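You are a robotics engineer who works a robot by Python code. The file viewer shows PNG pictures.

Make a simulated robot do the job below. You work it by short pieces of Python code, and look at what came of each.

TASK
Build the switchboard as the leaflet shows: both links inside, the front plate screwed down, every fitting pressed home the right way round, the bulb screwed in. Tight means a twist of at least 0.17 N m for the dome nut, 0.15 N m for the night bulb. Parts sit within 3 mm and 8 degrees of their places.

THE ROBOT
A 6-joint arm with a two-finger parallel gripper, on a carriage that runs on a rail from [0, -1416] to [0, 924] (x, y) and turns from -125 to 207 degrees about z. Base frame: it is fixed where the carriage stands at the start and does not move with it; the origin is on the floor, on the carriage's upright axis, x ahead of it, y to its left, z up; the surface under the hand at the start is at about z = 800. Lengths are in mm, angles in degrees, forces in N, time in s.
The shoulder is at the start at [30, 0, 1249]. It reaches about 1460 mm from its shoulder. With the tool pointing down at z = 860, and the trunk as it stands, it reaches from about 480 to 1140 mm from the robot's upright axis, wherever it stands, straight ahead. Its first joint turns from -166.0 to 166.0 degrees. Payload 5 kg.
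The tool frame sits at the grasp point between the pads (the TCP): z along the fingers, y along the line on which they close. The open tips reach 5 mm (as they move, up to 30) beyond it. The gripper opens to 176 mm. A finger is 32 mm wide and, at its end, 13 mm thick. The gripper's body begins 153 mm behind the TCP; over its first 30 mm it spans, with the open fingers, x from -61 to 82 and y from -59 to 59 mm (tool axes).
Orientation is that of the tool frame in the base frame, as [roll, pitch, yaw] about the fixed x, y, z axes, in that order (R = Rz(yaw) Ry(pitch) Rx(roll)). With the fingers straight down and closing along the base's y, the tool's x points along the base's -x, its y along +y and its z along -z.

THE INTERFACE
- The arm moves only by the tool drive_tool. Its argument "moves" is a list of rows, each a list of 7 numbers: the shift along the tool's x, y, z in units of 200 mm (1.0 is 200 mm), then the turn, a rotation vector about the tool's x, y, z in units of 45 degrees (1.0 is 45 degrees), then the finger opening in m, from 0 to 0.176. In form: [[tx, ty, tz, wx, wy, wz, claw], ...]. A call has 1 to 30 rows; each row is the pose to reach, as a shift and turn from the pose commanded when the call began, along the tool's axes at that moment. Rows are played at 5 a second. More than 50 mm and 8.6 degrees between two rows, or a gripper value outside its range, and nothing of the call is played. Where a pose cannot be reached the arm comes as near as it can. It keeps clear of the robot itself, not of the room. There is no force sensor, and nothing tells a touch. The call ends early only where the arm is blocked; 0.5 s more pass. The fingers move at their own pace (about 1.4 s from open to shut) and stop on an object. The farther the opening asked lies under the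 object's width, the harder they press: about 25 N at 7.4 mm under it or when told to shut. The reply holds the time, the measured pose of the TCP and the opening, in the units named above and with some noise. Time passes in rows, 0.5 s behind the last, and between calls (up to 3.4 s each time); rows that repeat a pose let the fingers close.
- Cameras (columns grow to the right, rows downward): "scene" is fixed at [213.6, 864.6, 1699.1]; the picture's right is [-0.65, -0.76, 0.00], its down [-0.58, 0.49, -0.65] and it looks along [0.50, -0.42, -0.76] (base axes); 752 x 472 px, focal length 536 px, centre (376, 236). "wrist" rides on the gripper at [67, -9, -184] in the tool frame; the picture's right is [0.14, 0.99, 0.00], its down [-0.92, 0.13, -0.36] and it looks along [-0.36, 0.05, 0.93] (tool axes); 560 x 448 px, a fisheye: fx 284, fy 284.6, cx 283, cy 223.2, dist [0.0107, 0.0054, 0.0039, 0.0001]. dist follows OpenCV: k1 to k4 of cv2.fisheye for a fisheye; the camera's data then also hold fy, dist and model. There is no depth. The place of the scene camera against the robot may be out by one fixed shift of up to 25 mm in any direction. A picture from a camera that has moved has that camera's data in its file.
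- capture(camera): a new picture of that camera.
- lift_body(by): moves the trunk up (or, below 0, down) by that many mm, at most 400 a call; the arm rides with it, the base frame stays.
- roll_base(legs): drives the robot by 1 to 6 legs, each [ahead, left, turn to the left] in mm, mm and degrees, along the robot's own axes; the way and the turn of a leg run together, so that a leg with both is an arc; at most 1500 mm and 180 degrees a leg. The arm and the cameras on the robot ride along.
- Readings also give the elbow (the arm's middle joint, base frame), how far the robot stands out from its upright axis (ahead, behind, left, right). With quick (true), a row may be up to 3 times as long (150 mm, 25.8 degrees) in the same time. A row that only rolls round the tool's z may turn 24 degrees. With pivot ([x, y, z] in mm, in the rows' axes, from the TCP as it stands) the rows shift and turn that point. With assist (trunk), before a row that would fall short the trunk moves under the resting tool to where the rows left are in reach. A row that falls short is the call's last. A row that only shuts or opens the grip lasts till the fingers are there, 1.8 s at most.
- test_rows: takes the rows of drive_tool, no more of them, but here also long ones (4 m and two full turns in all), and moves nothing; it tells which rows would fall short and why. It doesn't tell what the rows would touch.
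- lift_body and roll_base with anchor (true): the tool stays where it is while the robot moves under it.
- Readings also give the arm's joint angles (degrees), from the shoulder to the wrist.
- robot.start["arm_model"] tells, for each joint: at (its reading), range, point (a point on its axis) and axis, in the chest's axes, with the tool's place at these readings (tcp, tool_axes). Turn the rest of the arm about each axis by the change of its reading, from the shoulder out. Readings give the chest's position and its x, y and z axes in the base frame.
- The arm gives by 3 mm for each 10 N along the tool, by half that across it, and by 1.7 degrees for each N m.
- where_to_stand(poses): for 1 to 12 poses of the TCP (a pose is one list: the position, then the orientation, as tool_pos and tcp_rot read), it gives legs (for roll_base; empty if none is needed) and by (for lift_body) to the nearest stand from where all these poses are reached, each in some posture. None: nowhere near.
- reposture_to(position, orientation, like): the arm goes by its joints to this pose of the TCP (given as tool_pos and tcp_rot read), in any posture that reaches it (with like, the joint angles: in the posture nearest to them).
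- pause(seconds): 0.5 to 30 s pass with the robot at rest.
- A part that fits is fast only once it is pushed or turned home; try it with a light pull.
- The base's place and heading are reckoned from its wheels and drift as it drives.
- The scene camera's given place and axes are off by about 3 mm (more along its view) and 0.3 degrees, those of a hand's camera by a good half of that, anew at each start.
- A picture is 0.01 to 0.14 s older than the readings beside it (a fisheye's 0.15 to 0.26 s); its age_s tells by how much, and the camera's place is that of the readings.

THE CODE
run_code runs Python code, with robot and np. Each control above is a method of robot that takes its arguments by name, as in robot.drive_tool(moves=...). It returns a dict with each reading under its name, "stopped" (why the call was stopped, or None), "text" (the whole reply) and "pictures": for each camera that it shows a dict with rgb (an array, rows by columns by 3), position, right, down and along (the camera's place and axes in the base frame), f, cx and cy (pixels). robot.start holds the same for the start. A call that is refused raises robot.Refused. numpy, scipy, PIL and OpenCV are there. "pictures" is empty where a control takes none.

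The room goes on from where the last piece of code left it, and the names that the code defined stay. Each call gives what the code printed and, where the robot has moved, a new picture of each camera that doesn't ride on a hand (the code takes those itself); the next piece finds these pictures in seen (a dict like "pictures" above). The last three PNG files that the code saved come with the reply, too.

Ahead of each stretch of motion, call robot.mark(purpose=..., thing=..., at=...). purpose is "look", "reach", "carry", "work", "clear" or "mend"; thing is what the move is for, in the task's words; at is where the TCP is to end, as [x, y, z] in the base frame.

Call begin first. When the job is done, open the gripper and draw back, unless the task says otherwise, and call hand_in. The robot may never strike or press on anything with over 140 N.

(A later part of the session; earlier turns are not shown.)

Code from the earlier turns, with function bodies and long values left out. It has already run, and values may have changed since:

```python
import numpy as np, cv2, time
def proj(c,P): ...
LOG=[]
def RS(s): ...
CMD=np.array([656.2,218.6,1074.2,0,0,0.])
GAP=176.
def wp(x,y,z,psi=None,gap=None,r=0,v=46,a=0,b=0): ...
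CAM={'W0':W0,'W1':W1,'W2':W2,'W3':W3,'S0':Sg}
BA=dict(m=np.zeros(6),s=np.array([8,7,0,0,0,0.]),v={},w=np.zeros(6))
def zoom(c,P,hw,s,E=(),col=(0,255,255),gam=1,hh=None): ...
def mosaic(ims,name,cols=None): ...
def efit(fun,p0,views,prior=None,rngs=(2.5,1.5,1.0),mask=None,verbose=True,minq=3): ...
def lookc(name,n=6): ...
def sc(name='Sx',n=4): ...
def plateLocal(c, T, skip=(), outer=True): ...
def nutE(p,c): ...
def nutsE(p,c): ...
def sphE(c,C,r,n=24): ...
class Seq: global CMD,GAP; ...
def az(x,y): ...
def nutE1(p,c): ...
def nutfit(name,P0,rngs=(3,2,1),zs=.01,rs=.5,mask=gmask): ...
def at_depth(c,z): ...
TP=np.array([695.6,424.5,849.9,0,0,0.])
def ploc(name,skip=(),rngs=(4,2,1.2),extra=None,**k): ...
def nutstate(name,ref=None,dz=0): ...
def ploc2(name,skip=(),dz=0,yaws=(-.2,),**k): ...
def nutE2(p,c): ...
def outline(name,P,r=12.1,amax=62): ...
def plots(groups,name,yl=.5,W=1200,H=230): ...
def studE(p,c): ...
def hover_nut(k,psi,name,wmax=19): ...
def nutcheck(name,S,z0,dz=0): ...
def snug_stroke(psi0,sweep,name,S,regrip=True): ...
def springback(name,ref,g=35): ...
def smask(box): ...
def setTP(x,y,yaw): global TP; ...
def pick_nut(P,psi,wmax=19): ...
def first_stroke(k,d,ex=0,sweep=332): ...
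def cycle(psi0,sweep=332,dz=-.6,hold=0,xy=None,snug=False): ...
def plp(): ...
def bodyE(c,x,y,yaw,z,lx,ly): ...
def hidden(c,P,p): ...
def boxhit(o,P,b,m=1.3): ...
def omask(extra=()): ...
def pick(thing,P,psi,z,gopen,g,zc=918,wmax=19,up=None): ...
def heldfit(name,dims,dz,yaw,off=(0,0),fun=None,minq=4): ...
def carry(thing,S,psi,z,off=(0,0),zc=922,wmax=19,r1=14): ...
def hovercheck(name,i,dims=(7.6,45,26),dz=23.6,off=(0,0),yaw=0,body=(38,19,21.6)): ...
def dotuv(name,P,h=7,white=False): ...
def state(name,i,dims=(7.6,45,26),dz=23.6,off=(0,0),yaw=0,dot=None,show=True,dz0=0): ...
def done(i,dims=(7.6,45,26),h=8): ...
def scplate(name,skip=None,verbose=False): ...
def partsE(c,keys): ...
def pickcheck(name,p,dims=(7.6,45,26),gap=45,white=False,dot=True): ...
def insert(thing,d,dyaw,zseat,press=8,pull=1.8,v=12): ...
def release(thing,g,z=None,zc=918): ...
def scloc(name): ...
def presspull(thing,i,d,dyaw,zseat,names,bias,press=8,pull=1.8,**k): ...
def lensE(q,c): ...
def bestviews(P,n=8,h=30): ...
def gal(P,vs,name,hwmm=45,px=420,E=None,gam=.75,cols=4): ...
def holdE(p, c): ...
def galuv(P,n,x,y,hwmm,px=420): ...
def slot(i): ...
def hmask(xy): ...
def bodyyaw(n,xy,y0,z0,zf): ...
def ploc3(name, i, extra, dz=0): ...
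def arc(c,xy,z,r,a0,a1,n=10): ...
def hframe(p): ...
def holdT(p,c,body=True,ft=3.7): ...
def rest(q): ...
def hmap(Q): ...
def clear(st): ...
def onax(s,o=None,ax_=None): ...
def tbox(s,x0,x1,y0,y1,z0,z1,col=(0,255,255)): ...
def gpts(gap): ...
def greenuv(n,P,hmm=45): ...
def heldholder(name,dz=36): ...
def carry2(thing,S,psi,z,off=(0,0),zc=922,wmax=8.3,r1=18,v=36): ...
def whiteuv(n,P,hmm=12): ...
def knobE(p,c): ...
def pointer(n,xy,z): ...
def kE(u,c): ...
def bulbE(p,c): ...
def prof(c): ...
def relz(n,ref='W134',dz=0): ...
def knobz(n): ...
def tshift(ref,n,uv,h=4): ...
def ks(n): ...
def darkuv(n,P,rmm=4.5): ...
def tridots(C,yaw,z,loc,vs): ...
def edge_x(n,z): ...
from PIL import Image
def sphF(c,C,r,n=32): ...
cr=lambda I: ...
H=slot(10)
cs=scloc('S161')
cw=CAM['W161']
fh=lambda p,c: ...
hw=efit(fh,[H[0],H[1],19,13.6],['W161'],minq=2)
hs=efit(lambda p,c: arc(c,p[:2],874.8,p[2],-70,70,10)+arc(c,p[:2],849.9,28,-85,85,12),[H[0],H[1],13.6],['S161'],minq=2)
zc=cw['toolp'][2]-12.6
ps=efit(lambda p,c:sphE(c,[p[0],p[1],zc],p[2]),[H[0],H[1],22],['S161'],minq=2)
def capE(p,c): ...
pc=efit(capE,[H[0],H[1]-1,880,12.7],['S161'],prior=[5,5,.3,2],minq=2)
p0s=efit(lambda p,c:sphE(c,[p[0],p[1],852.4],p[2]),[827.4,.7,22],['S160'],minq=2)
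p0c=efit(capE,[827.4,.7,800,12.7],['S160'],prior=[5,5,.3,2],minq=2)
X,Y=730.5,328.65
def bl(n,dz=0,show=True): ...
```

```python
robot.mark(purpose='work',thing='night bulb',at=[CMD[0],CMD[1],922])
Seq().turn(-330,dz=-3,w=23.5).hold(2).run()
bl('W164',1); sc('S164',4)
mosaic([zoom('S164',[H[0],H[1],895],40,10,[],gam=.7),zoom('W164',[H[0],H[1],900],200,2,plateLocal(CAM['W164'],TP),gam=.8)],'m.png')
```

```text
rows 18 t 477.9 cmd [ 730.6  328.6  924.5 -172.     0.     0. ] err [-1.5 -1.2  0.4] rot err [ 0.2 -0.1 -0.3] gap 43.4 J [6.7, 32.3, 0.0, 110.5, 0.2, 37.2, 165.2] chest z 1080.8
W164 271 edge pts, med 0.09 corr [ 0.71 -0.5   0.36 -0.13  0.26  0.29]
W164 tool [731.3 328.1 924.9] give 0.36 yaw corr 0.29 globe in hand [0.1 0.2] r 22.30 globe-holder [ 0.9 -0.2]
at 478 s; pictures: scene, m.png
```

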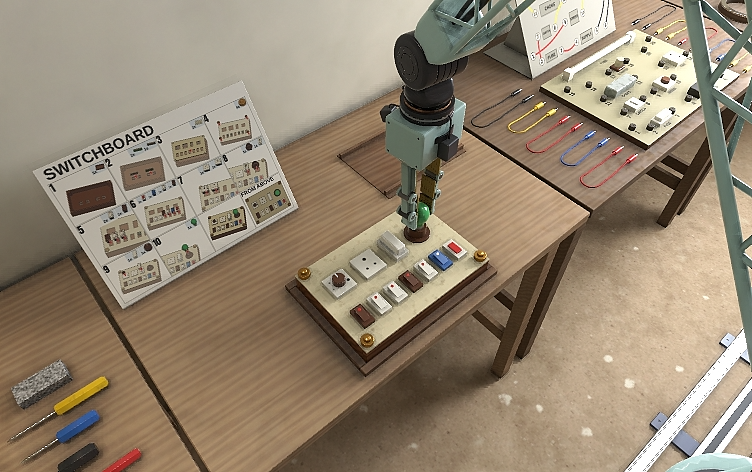

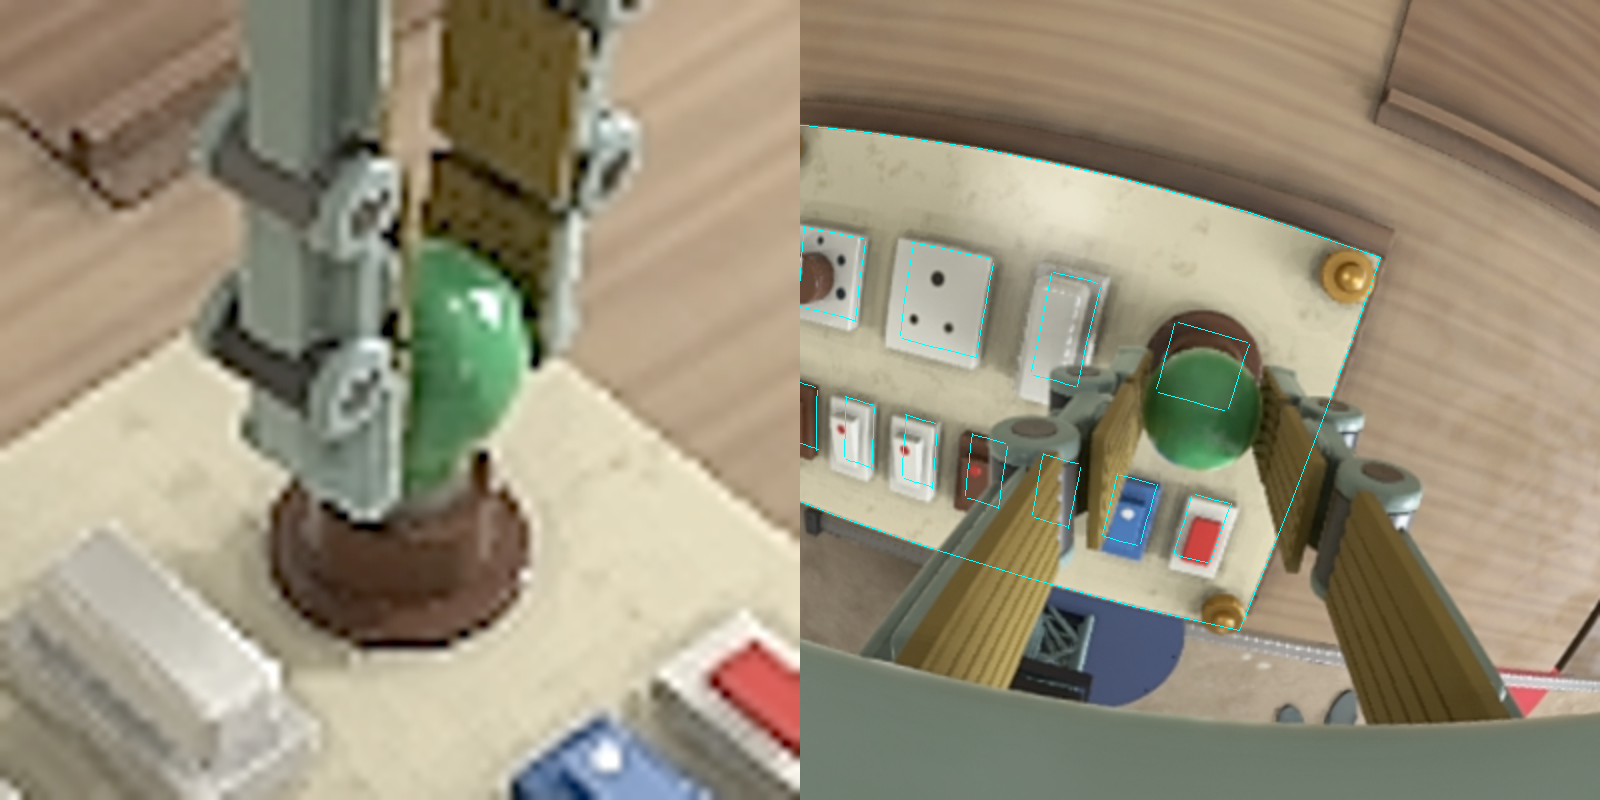

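```python
def bstroke(dz,sweep=330,g=40,psi0=158,name=None):
    Seq().grip(54).hold(1).turn(psi0-CMD[3],w=23.5).grip(g).hold(1).run()
    if name: bl(name+'a',0)
    s=Seq().turn(-sweep,dz=dz,w=23.5); e=s.st[-1][0]
    s.hold(2).run()
    if name: bl(name,1)
bstroke(-3.7,name='W165'); sc('S165',4)
mosaic([zoom('S165',[H[0],H[1],895],40,10,[],gam=.7),zoom('W165',[H[0],H[1],900],66,6,[],gam=.8)],'m.png')
```

```text
rows 20 t 483.6 cmd [730.6 328.6 924.5 158.    0.    0. ] err [-1.1 -0.9 -0.1] rot err [-0.2  0.2  0. ] gap 42.8 J [6.6, 32.4, 0.0, 110.3, -0.4, 37.4, -164.5] chest z 1080.8
W165a 228 edge pts, med 0.08 corr [ 0.87 -0.03  0.21 -0.32  0.22  0.31]
W165a tool [731.5 328.5 924.7] give 0.21 yaw corr 0.31 globe in hand [-0.2  0.3] r 22.32 globe-holder [0.6 0.3]
rows 18 t 488.0 cmd [ 730.6  328.6  920.8 -172.     0.     0. ] err [-0.7 -1.7 -0.5] rot err [-0.   0.2 -0.1] gap 42.8 J [6.6, 32.6, 0.0, 110.5, -0.3, 37.1, 165.6] chest z 1080.8
W165 282 edge pts, med 0.09 corr [ 0.8  -0.69 -0.03 -0.29  0.19  0.32]
W165 tool [731.4 327.9 920.8] give -0.03 yaw corr 0.32 globe in hand [-0.3  0.2] r 22.38 globe-holder [ 0.6 -0.4]
at 488 s; pictures: scene, m.png
```

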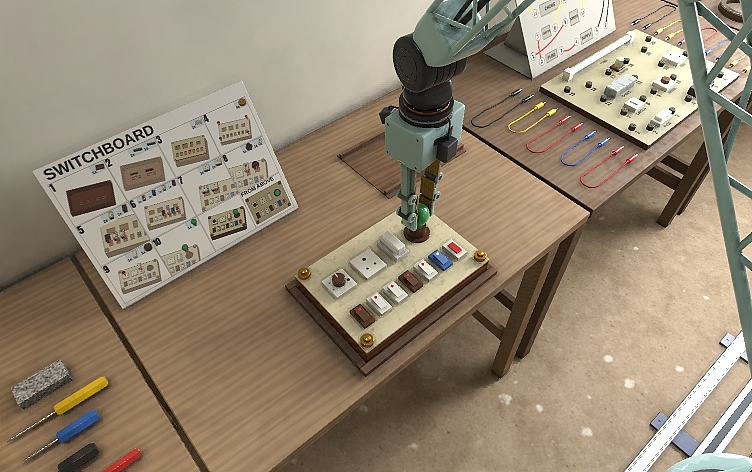

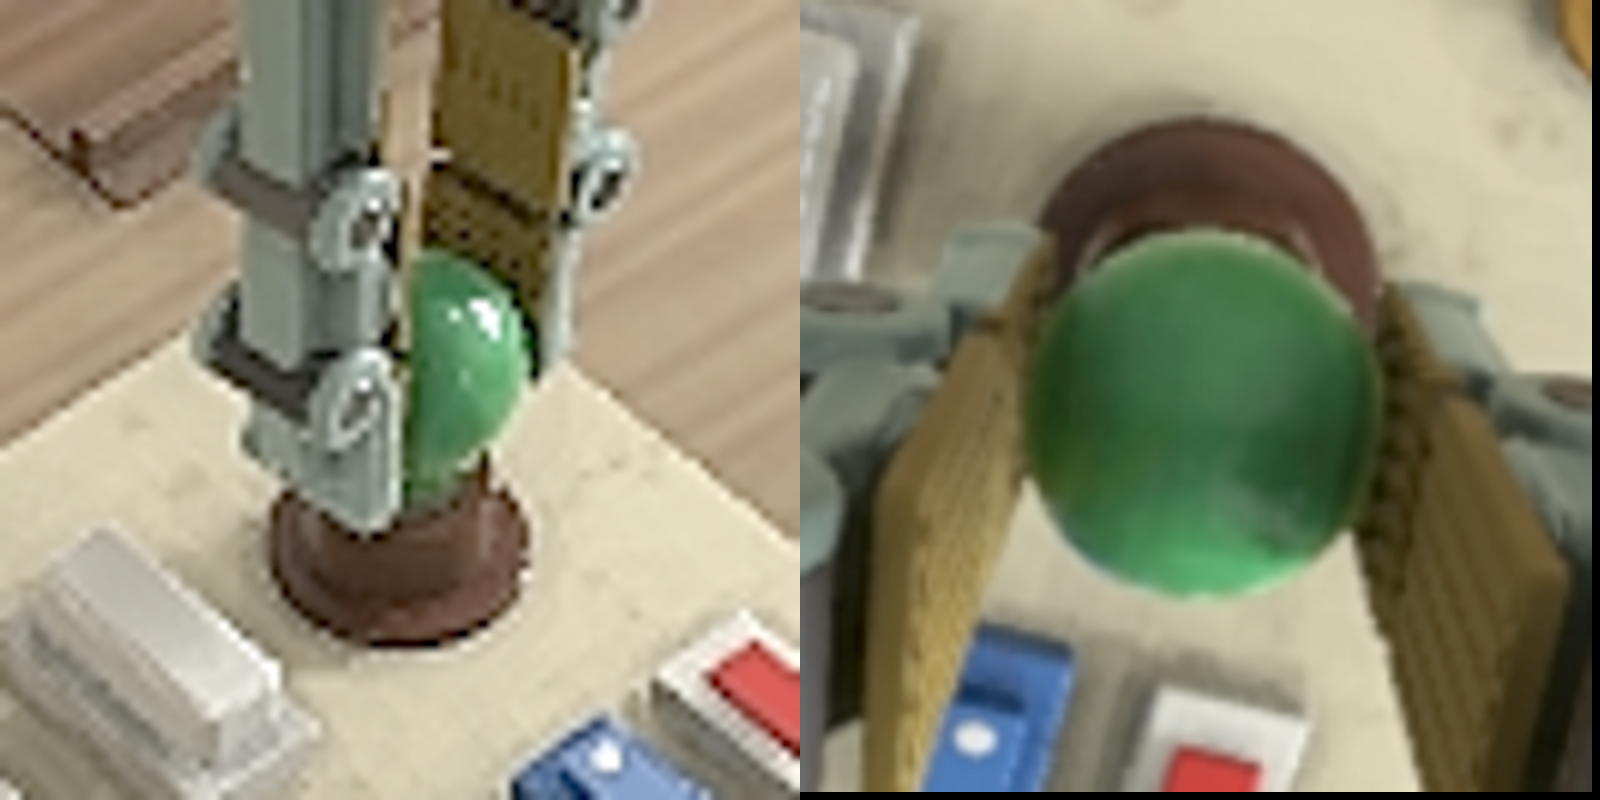

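```python
def globez(n,ref='S164'):
    c=CAM[n]; c['position']=CAM['S161']['position']
    for k in('right','down','along'): c[k]=CAM['S161'][k]
    f=lambda p,c: sphE(c,[730.5,328.05,p[0]],22.0)[TOPI[0]:TOPI[1]]
    return efit(f,[ZG],[c],minq=2,verbose=False,rngs=(3,2,1))[0]
uvE=[proj(CAM['S161'],np.array([e[0]]))[0].round(1).tolist() for e in sphE(CAM['S161'],[730.5,328.05,908],22)]; print(uvE)
bstroke(-2.2,name='W166'); sc('S166',4)
mosaic([zoom(n,[H[0],H[1],895],30,9,[],gam=.7) for n in ('S164','S165','S166')],'m.png')
```

```text
[[426.8, 219.4], [427.7, 217.7], [428.3, 215.9], [428.6, 214.0], [428.5, 212.1], [428.1, 210.3], [427.5, 208.5], [426.5, 206.9], [425.2, 205.5], [423.8, 204.3], [422.1, 203.4], [420.3, 202.7], [418.4, 202.4], [416.5, 202.5], [414.7, 202.8], [412.9, 203.5], [411.3, 204.4], [409.8, 205.6], [408.6, 207.1], [407.6, 208.7], [407.0, 210.5], [406.6, 212.4], [406.6, 214.2], [406.9, 216.1]]
rows 20 t 493.7 cmd [730.6 328.6 920.8 158.    0.    0. ] err [-1.1  0.1  0. ] rot err [-0.2  0.1  0.1] gap 43.2 J [6.6, 32.5, 0.0, 110.7, -0.3, 36.8, -164.6] chest z 1080.8
W166a 230 edge pts, med 0.08 corr [ 0.09 -0.16 -0.02 -0.24  0.18  0.4 ]
W166a tool [730.7 328.4 920.8] give -0.02 yaw corr 0.40 globe in hand [0.6 0.3] r 22.29 globe-holder [ 0.7 -0.1]
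rows 18 t 498.1 cmd [ 730.6  328.6  918.6 -172.     0.     0. ] err [-1.9 -1.7  1.4] rot err [0.2 0.1 0.4] gap 43.7 J [6.8, 32.7, 0.0, 110.7, 0.3, 36.7, 164.4] chest z 1080.8
W166 278 edge pts, med 0.10 corr [ 0.26 -0.55  0.5   0.01  0.15  0.97]
W166 tool [730.9 328.  919.1] give 0.50 yaw corr 0.97 globe in hand [0.7 0.2] r 22.16 globe-holder [ 1.1 -0.1]
at 498 s; pictures: scene, m.png
```

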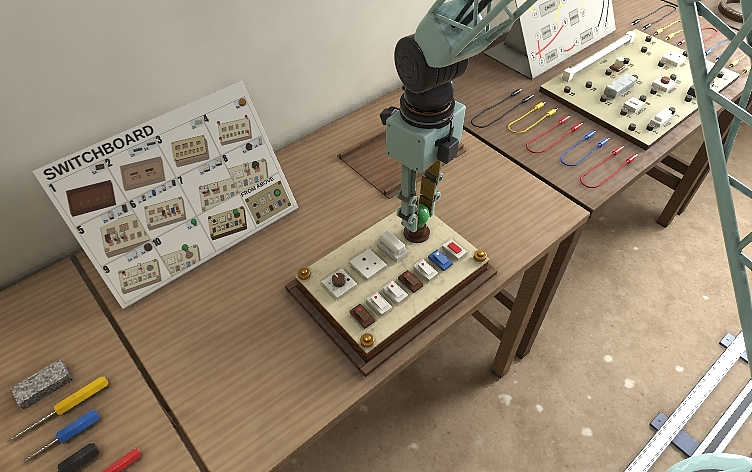

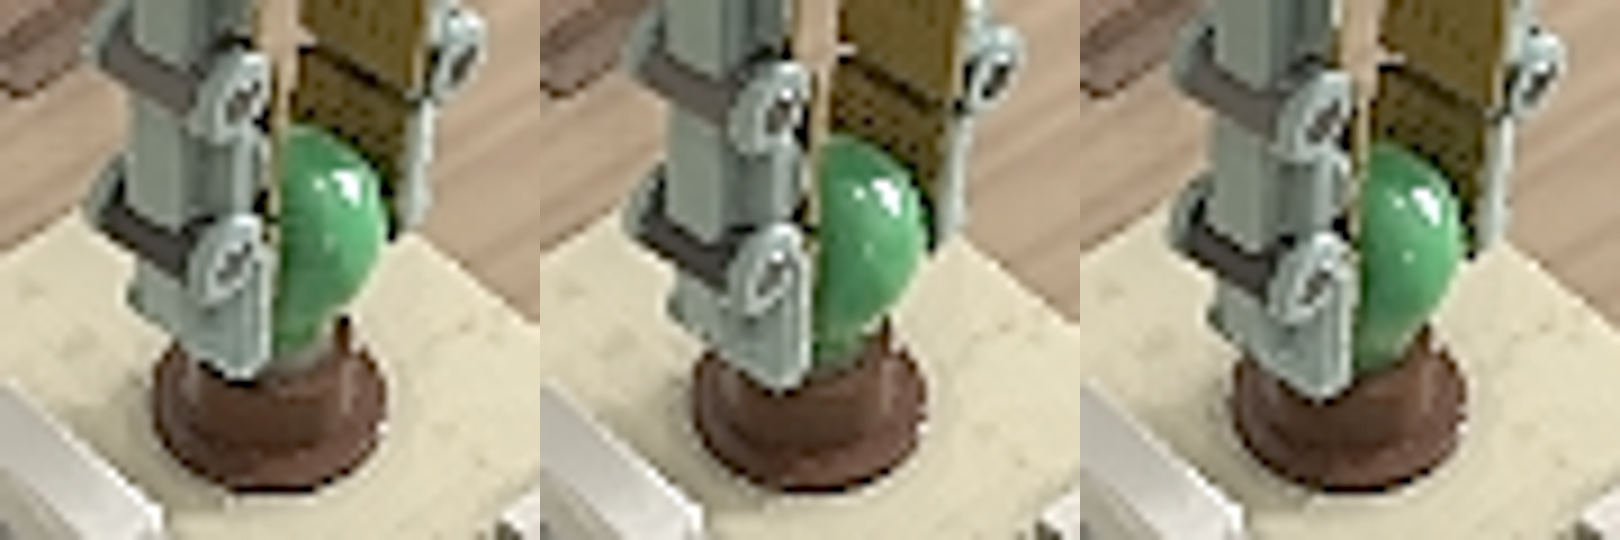

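```python
robot.mark(purpose='clear',thing='night bulb',at=[CMD[0],CMD[1],965])
Seq().grip(58).hold(2).run()
bl('W167',0); sc('S167',4)
d=BA['v']['W166'][5]-BA['v']['W167'][5]; print('spring-back %.2f deg = %.2f N m'%(d,d/1.7))
print([ (e[2]['tcp_rot'][2],e[2]['joint angles'][-1]) for e in LOG[-6:]])
```

```text
rows 3 t 499.1 cmd [ 730.6  328.6  918.6 -172.     0.     0. ] err [-1.9 -1.6  1.4] rot err [ 0.2 -0.1  0. ] gap 57.6 J [6.8, 32.7, 0.0, 110.7, 0.3, 36.7, 164.8] chest z 1080.8
W167 270 edge pts, med 0.09 corr [ 0.08 -0.33  0.57 -0.03  0.12  0.2 ]
W167 tool [730.7 328.2 919.2] give 0.57 yaw corr 0.20 globe in hand [0.7 0. ] r 22.17 globe-holder [0.9 0.3]
spring-back 0.76 deg = 0.45 N m
[(7.7, 165.2), (-22.0, -164.5), (7.9, 165.6), (-21.9, -164.6), (8.4, 164.4), (8.0, 164.8)]
at 499 s; pictures: scene
```

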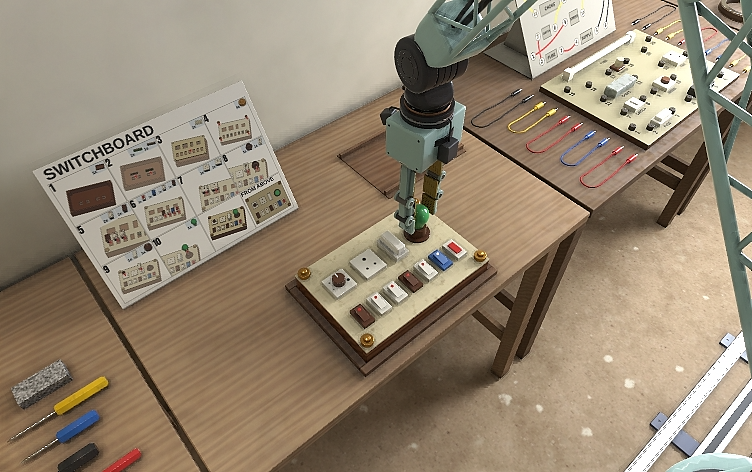

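```python
robot.mark(purpose='work',thing='night bulb',at=[CMD[0],CMD[1],920])
Seq().grip(39.5).hold(2).run()
c1=bl('W168',0); z1=c1['toolp'][2]
Seq().go(wp(CMD[0],CMD[1],z1+1.7,v=1.5)).hold(2).run()
c2=bl('W169',-1.5); print('rose %.2f of cmd %.2f'%(c2['toolp'][2]-z1,c2['cmd'][2]-c1['cmd'][2]))
for P in ([760,380,849.9],[770,300,849.9],[645,343,863],[730,459,858]):
    u=proj(c1,np.array([P],float))[0]; print(P,u,tshift('W168','W169',u,h=12).round(2).tolist())
```

```text
rows 3 t 500.3 cmd [ 730.6  328.6  918.6 -172.     0.     0. ] err [-1.9 -1.6  1.4] rot err [0.2 0.  0. ] gap 44.1 J [6.8, 32.7, 0.0, 110.7, 0.3, 36.7, 164.9] chest z 1080.8
W168 281 edge pts, med 0.09 corr [ 0.17 -0.51  0.45  0.    0.18  0.22]
W168 tool [730.8 328.  919. ] give 0.45 yaw corr 0.22 globe in hand [0.6 0.2] r 22.23 globe-holder [ 0.9 -0.1]
rows 4 t 501.3 cmd [ 730.6  328.6  920.7 -172.     0.     0. ] err [-1.6 -2.2  0.4] rot err [ 0.2 -0.1  0. ] gap 44.1 J [6.8, 32.6, 0.0, 110.6, 0.3, 36.9, 164.9] chest z 1080.8
W169 278 edge pts, med 0.09 corr [ 0.17 -0.45 -0.86  0.    0.21  0.21]
W169 tool [730.8 328.1 919.9] give -0.86 yaw corr 0.21 globe in hand [0.6 0.2] r 22.22 globe-holder [ 0.9 -0.1]
rose 0.84 of cmd 2.15
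[760, 380, 849.9] [235. 145.] [0.16, -0.13]
[770, 300, 849.9] [323.9 158.8] [-0.06, -0.17]
[645, 343, 863] [243.1 271.5] [0.09, -0.31]
[730, 459, 858] [146.5 158. ] [0.37, -0.17]
at 501 s; pictures: scene
```

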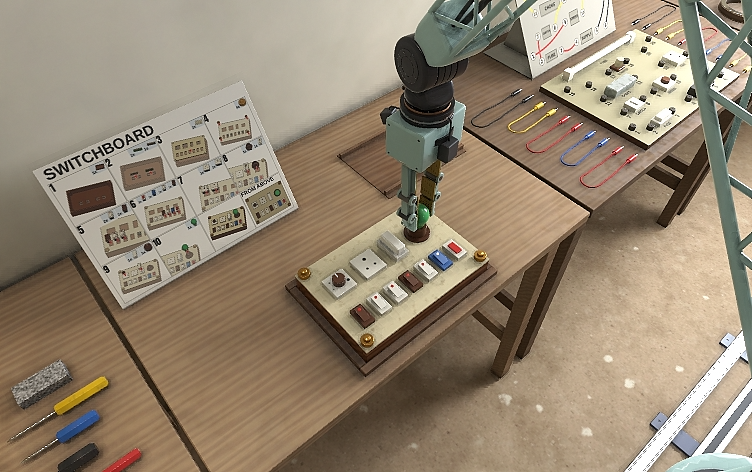

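```python
def pair(a,b):
    ca,cb=CAM[a],CAM[b]; out={}
    ga=efit(lambda p,c:sphF(ca,[p[0],p[1],906.4],p[2]),[H[0],H[1],22],[ca],minq=2,verbose=False)
    c2=dict(ca); c2['rgb']=cb['rgb']
    gb=efit(lambda p,c:sphF(ca,[p[0],p[1],906.4],p[2]),[H[0],H[1],22],[c2],minq=2,verbose=False)
    print('globe, in the hand frame: dx %.2f dy %.2f dr %.3f'%tuple(gb-ga))
    f=lambda p,c: arc(ca,p[:2],849.9,p[2],-62,62,16)
    fa=efit(f,[H[0],H[1],28],[ca],minq=2,verbose=False); fb=efit(f,[H[0],H[1],28],[c2],minq=2,verbose=False); print('flange in hand frame',['%.2f'%v for v in fb-fa],'near edge %.2f'%((fb-fa)[0]+(fb-fa)[2]))
    fb2=efit(lambda p,c: arc(cb,p[:2],849.9,p[2],-62,62,16),[H[0],H[1],28],[cb],minq=2,verbose=False); print('flange on plate',['%.2f'%v for v in fb2-fa],'near edge %.2f'%((fb2-fa)[0]+(fb2-fa)[2]))
pair('W168','W169'); pair('W167','W168')
sc('S169',6)
d=lambda a,b: np.clip(128+6*(CAM[a]['rgb'].astype(float)-CAM[b]['rgb'].astype(float)),0,255).astype(np.uint8)
I=Image.fromarray(d('W169','W168')[110:310,140:400]).resize((1300,1000),Image.BICUBIC); I.save('m.png')
```

```text
globe, in the hand frame: dx 0.00 dy 0.00 dr 0.000
flange in hand frame ['0.00', '0.00', '0.00'] near edge 0.00
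flange on plate ['-0.21', '0.01', '0.07'] near edge -0.14
globe, in the hand frame: dx 0.00 dy 0.00 dr 0.000
flange in hand frame ['0.00', '0.00', '0.00'] near edge 0.00
flange on plate ['0.01', '-0.05', '0.04'] near edge 0.04
at 501 s; pictures: m.png
```

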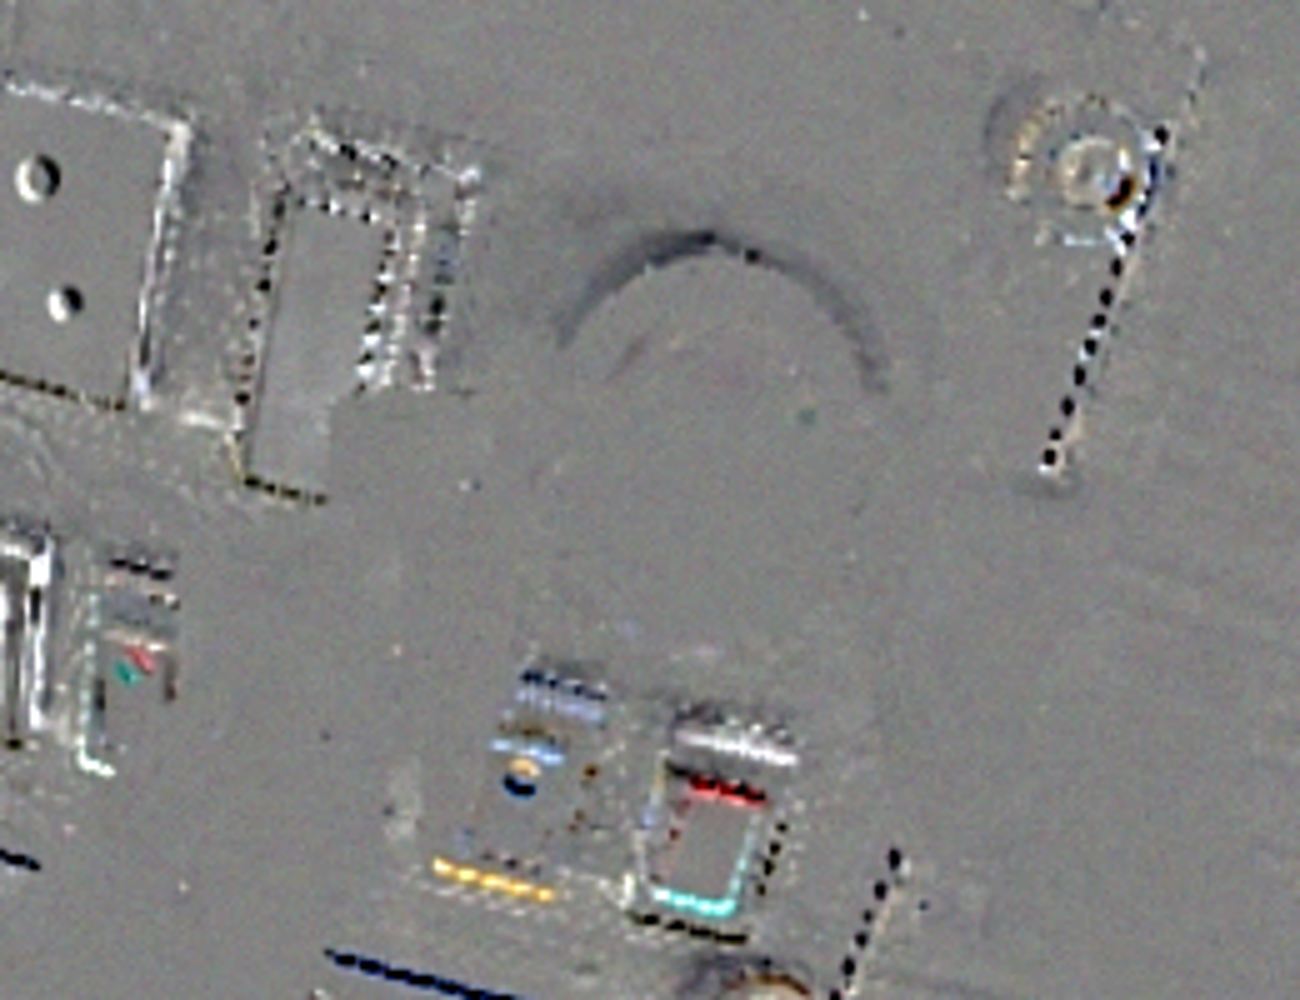

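```python
robot.mark(purpose='mend',thing='lamp holder',at=[CMD[0],CMD[1],918.5])
Seq().go(wp(CMD[0],CMD[1],910.8,v=3)).hold(3).run()
c1=bl('W170',6); z1=c1['toolp'][2]
Seq().go(wp(CMD[0],CMD[1],z1-1,r=.3,v=4),wp(CMD[0],CMD[1],z1+1.7,v=1.5)).hold(2).run()
c2=bl('W171',-1.5); print('rose %.2f'%(c2['toolp'][2]-z1))
I=Image.fromarray(d('W171','W170')[110:310,140:400]).resize((1040,800),Image.BICUBIC); I.save('m.png')
```

```text
rows 7 t 502.7 cmd [ 730.6  328.6  910.8 -172.     0.     0. ] err [-1.4 -0.8  6.8] rot err [ 0.1 -0.1  0.1] gap 44.1 J [6.8, 32.9, 0.0, 110.7, 0.2, 36.4, 164.8] chest z 1080.8
W170 279 edge pts, med 0.09 corr [ 0.45 -0.49  6.36 -0.01  0.11  0.3 ]
W170 tool [731.  328.1 917.2] give 6.36 yaw corr 0.30 globe in hand [-0.3  0.2] r 22.49 globe-holder [ 0.3 -0.3]
rows 6 t 504.0 cmd [ 730.6  328.6  918.9 -172.     0.     0. ] err [ 0.  -1.7  0.4] rot err [0.2 0.  0. ] gap 44.1 J [6.8, 32.7, 0.0, 110.7, 0.3, 36.7, 164.8] chest z 1080.8
W171 282 edge pts, med 0.10 corr [ 0.39 -0.43  0.07 -0.01  0.19  0.28]
W171 tool [731.  328.1 918.9] give 0.07 yaw corr 0.28 globe in hand [-0.3  0.2] r 22.48 globe-holder [ 0.3 -0.2]
rose 1.77
at 504 s; pictures: scene, m.png
```

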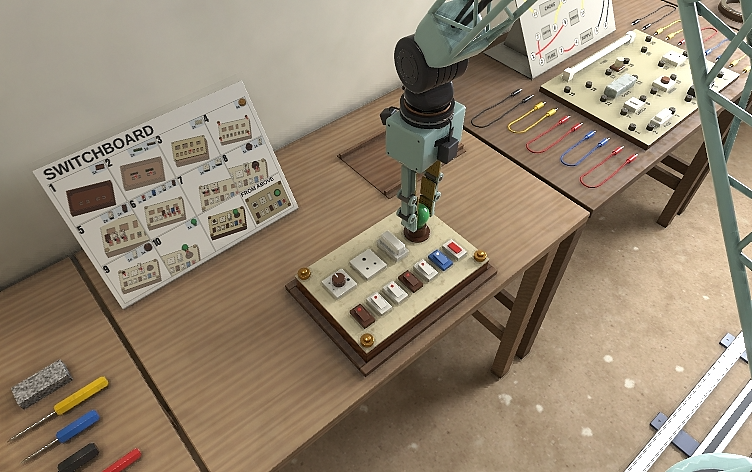

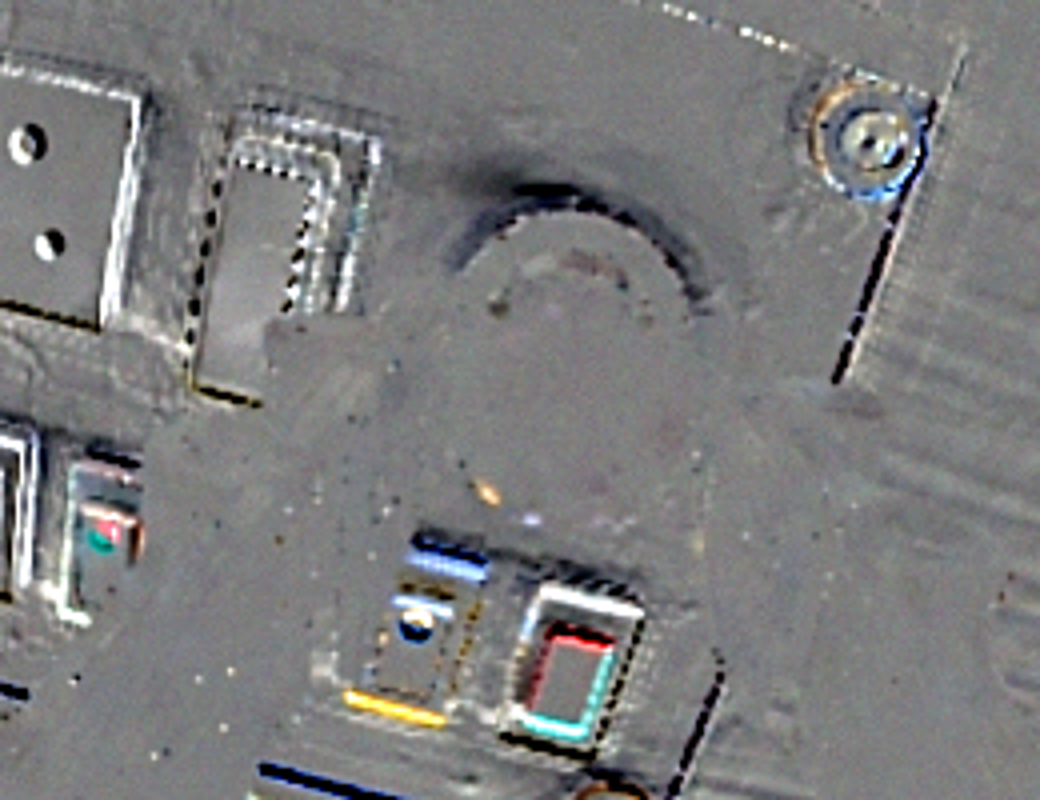

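```python
robot.mark(purpose='mend',thing='lamp holder',at=[730.5,328.55,883.5])
Seq().go(wp(CMD[0],CMD[1],916.0,v=3)).grip(48).hold(2).run()
Seq().go(wp(730.5,328.55,890,r=1,v=12),wp(730.5,328.55,876,v=4)).hold(2).run()
lookc('W172'); c=ploc3('W172',None,[(H[0],H[1],0,849,960,50,50)],7); CAM['W172']=c; print(c['toolp'],'give',c['toolp'][2]-CMD[2]); sc('S172',4)
mosaic([zoom('S172',[H[0],H[1],885],40,10,[],gam=.7),zoom('W172',[H[0],H[1],880],100,4,[],gam=.7)],'m.png')
```

```text
rows 4 t 505.1 cmd [ 730.6  328.6  916.  -172.     0.     0. ] err [-1.1 -0.8  0.9] rot err [0.2 0.  0. ] gap 47.8 J [6.8, 32.9, 0.0, 110.8, 0.3, 36.4, 164.8] chest z 1080.8
rows 8 t 506.8 cmd [ 730.5  328.6  876.  -172.     0.     0. ] err [-0.4 -0.9  5.9] rot err [ 0.2 -0.1  0. ] gap 48.1 J [6.8, 35.3, 0.0, 111.6, 0.3, 33.1, 164.8] chest z 1080.9
W172 309 edge pts, med 0.10 corr [ 1.   -0.77  5.9   0.02  0.15  0.26]
[731.5 327.8 881.9] give 5.900720657366946
at 507 s; pictures: scene, m.png
```

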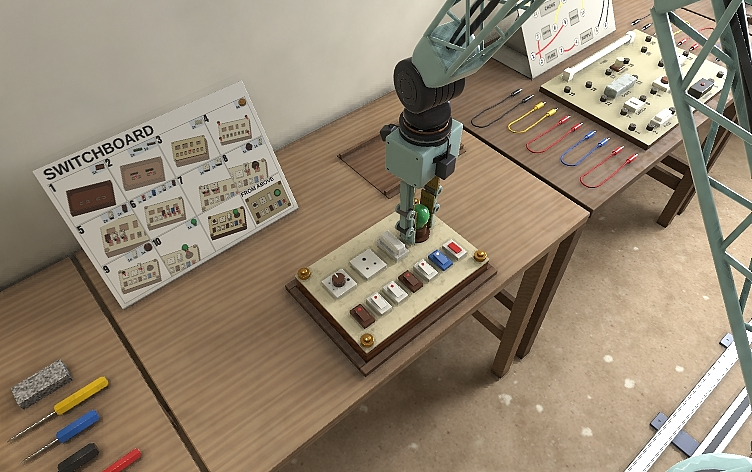

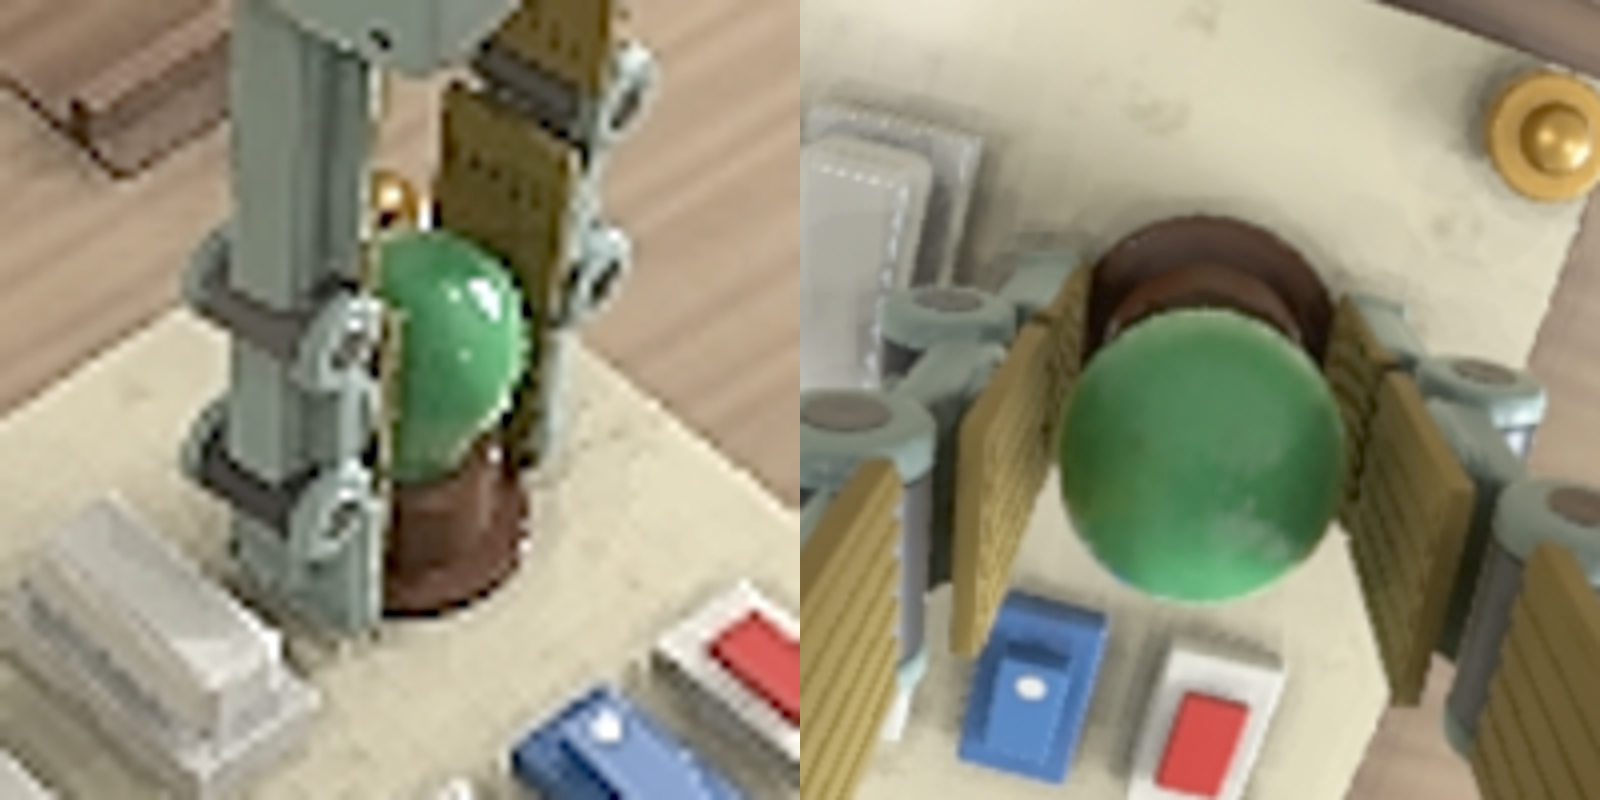

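```python
Seq().go(wp(730.5,328.55,871.0,v=3)).hold(3).run()
lookc('W173'); c=ploc3('W173',None,[(H[0],H[1],0,849,960,50,50)],10.5); CAM['W173']=c; print(c['toolp'],'give',c['toolp'][2]-CMD[2])
robot.mark(purpose='reach',thing='night bulb',at=[730.6,328.55,918.6])
Seq().go(wp(730.5,328.55,884,r=1,v=7),wp(730.6,328.55,918.6,v=16)).hold(1).run()
c0=bl('W174',0)
print('globe now',CAM['W174']['toolp'])
mosaic([Image.fromarray(d('W174','W167')[110:310,140:400]).resize((1040,800),Image.BICUBIC)],'m.png')
```

```text
rows 5 t 507.9 cmd [ 730.5  328.6  871.  -172.     0.     0. ] err [-0.4 -1.1 10.5] rot err [ 0.2 -0.1  0. ] gap 49.5 J [6.8, 35.4, 0.0, 111.6, 0.4, 33.1, 164.7] chest z 1081.6
W173 309 edge pts, med 0.11 corr [ 1.02 -0.79 10.52  0.05  0.15  0.26]
[731.5 327.8 881.5] give 10.515591172420045
rows 6 t 509.3 cmd [ 730.6  328.6  918.6 -172.     0.     0. ] err [-1.1 -0.8  0. ] rot err [ 0.2 -0.1  0. ] gap 47.7 J [6.8, 32.7, 0.0, 110.7, 0.3, 36.6, 164.8] chest z 1081.0
W174 275 edge pts, med 0.10 corr [ 0.43 -0.73 -2.24  0.01  0.06  0.28]
W174 tool [731.  327.8 916.4] give -2.24 yaw corr 0.28 globe in hand [-0.4  0.1] r 22.51 globe-holder [ 0.1 -0.4]
globe now [731.  327.8 916.4]
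at 509 s; pictures: scene, m.png
```

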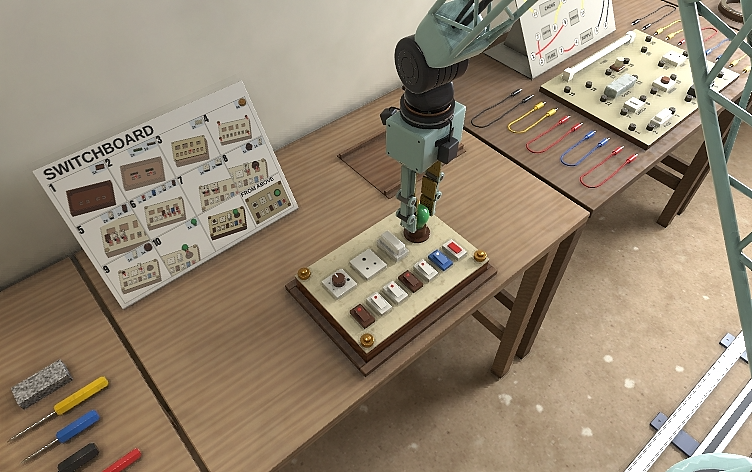

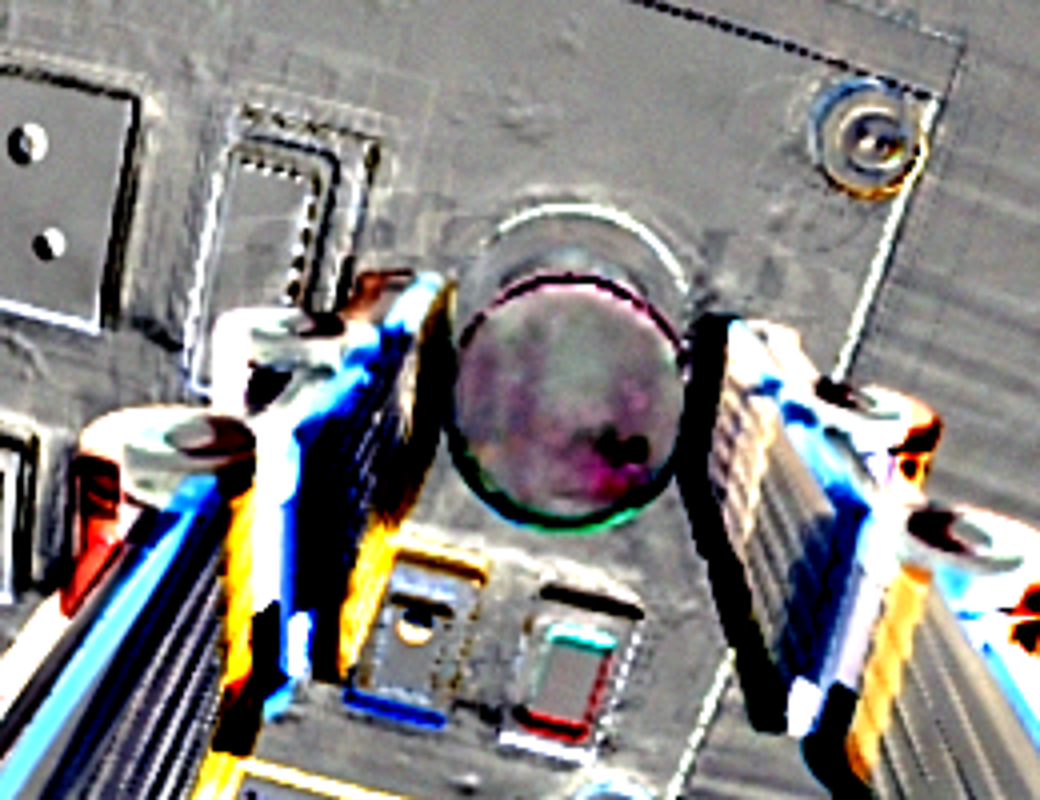

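```python
robot.mark(purpose='work',thing='lamp holder',at=[730.6,328.55,920])
Seq().grip(40).hold(2).run()
c1=bl('W175',0); z1=c1['toolp'][2]
Seq().go(wp(CMD[0],CMD[1],CMD[2]+1.7,v=1.5)).hold(2).run()
c2=bl('W176',-1.5); print('rose %.2f of cmd %.2f'%(c2['toolp'][2]-z1,c2['cmd'][2]-c1['cmd'][2]))
Image.fromarray(d('W176','W175')[110:310,140:400]).resize((1040,800),Image.BICUBIC).save('m.png')
```

```text
rows 3 t 510.2 cmd [ 730.6  328.6  918.6 -172.     0.     0. ] err [-1.1 -0.7 -0.1] rot err [ 0.1 -0.1  0. ] gap 43.9 J [6.8, 32.7, 0.0, 110.7, 0.2, 36.6, 164.9] chest z 1081.0
W175 281 edge pts, med 0.09 corr [ 0.22 -0.48  0.61 -0.04  0.15  0.28]
W175 tool [730.8 328.1 919.2] give 0.61 yaw corr 0.28 globe in hand [0.6 0.2] r 22.23 globe-holder [ 0.9 -0.1]
rows 4 t 511.1 cmd [ 730.6  328.6  920.3 -172.     0.     0. ] err [-1.1 -0.6 -1.8] rot err [ 0.1 -0.1  0. ] gap 43.9 J [6.7, 32.6, 0.0, 110.7, 0.1, 36.6, 165.0] chest z 1081.0
W176 283 edge pts, med 0.08 corr [ 0.25 -0.45 -1.15 -0.08  0.21  0.29]
W176 tool [730.9 328.1 919.1] give -1.15 yaw corr 0.29 globe in hand [0.6 0.2] r 22.20 globe-holder [ 1.  -0.1]
rose -0.06 of cmd 1.70
at 511 s; pictures: scene, m.png
```

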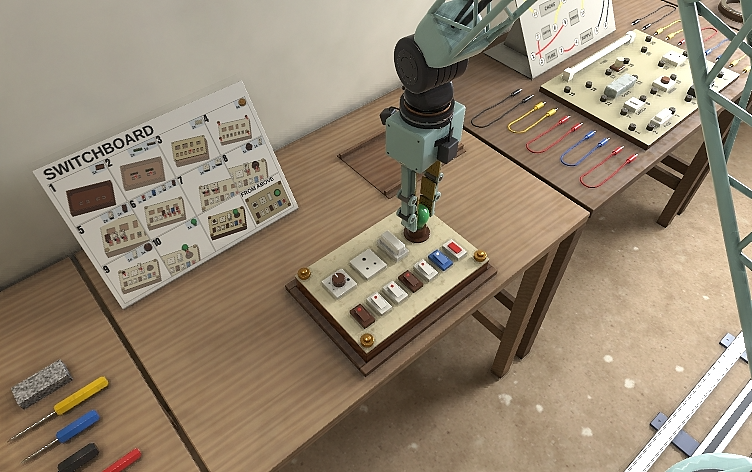

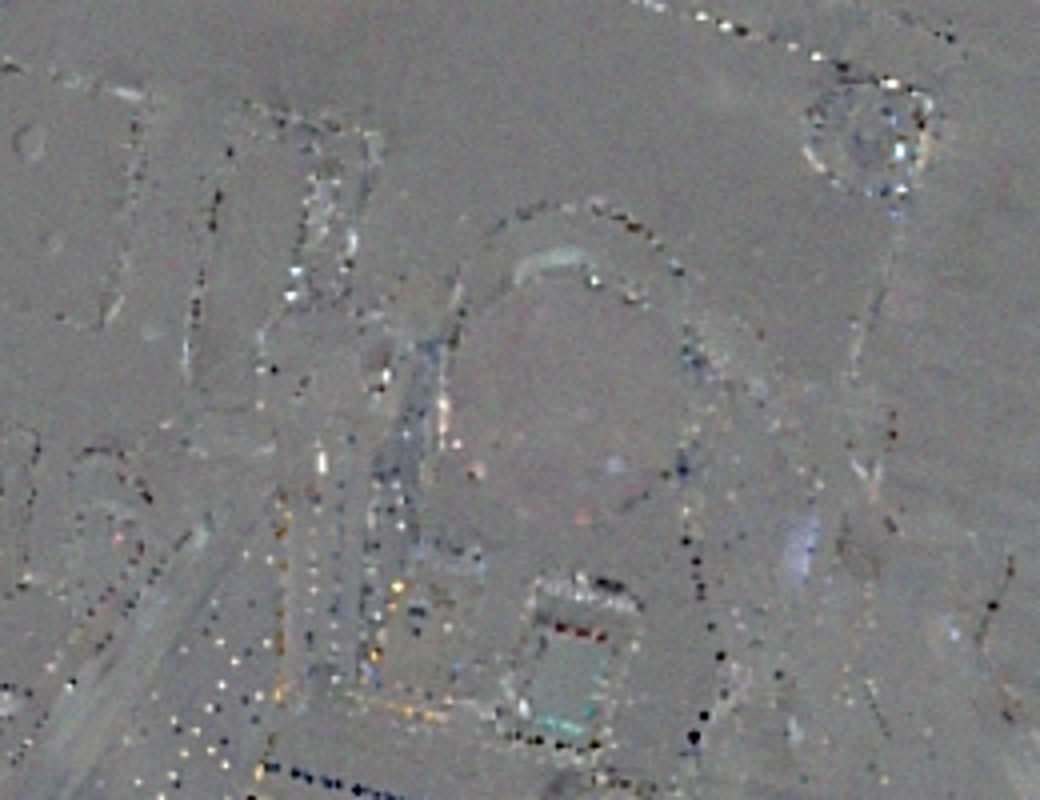

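```python
robot.mark(purpose='clear',thing='night bulb',at=[730.6,328.55,1030])
s=Seq(); s.st.append((np.r_[CMD[:2],918.6,CMD[3:]],GAP)); s.grip(66).hold(1).run()
Seq().go(wp(CMD[0],CMD[1],1030,gap=80,v=40)).hold(2).run()
lookc('W177'); sc('S177',8)
c=ploc3('W177',None,[(H[0],H[1],0,849,930,48,48)],0); CAM['W177']=c
print(scplate('S177',verbose=True))
mosaic([zoom('W177',[700,410,860],190,3,[],gam=.8)],'m.png')
zoom('S177',[700,420,860],125,5,[],gam=.85).save('m2.png')
a=CAM['S177']['rgb'].astype(float); b=CAM['S0']['rgb'].astype(float)
Image.fromarray(np.clip(np.abs(a-b)*3,0,255).astype(np.uint8)).resize((1504,944),Image.BICUBIC).save('m3.png')
```

```text
rows 3 t 512.2 cmd [ 730.6  328.6  918.6 -172.     0.     0. ] err [-1.  -0.6  0. ] rot err [0.1 0.  0.1] gap 65.7 J [6.7, 32.7, 0.0, 110.7, 0.1, 36.7, 165.0] chest z 1081.0
rows 7 t 513.8 cmd [ 730.6  328.6 1030.  -172.     0.     0. ] err [-1.  -1.6  0.4] rot err [-0.  -0.   0.2] gap 79.8 J [6.7, 26.0, 0.0, 105.9, 0.0, 48.0, 165.1] chest z 1081.0
W177 232 edge pts, med 0.09 corr [ 0.05 -0.6   0.94 -0.14  0.    0.3 ]
fit [694.86 423.75  -0.04] sd [0.05 0.06 0.03] [(310, 0.08)]
[694.9 423.8  -0. ]
at 514 s; pictures: scene, m.png, m2.png, m3.png
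```

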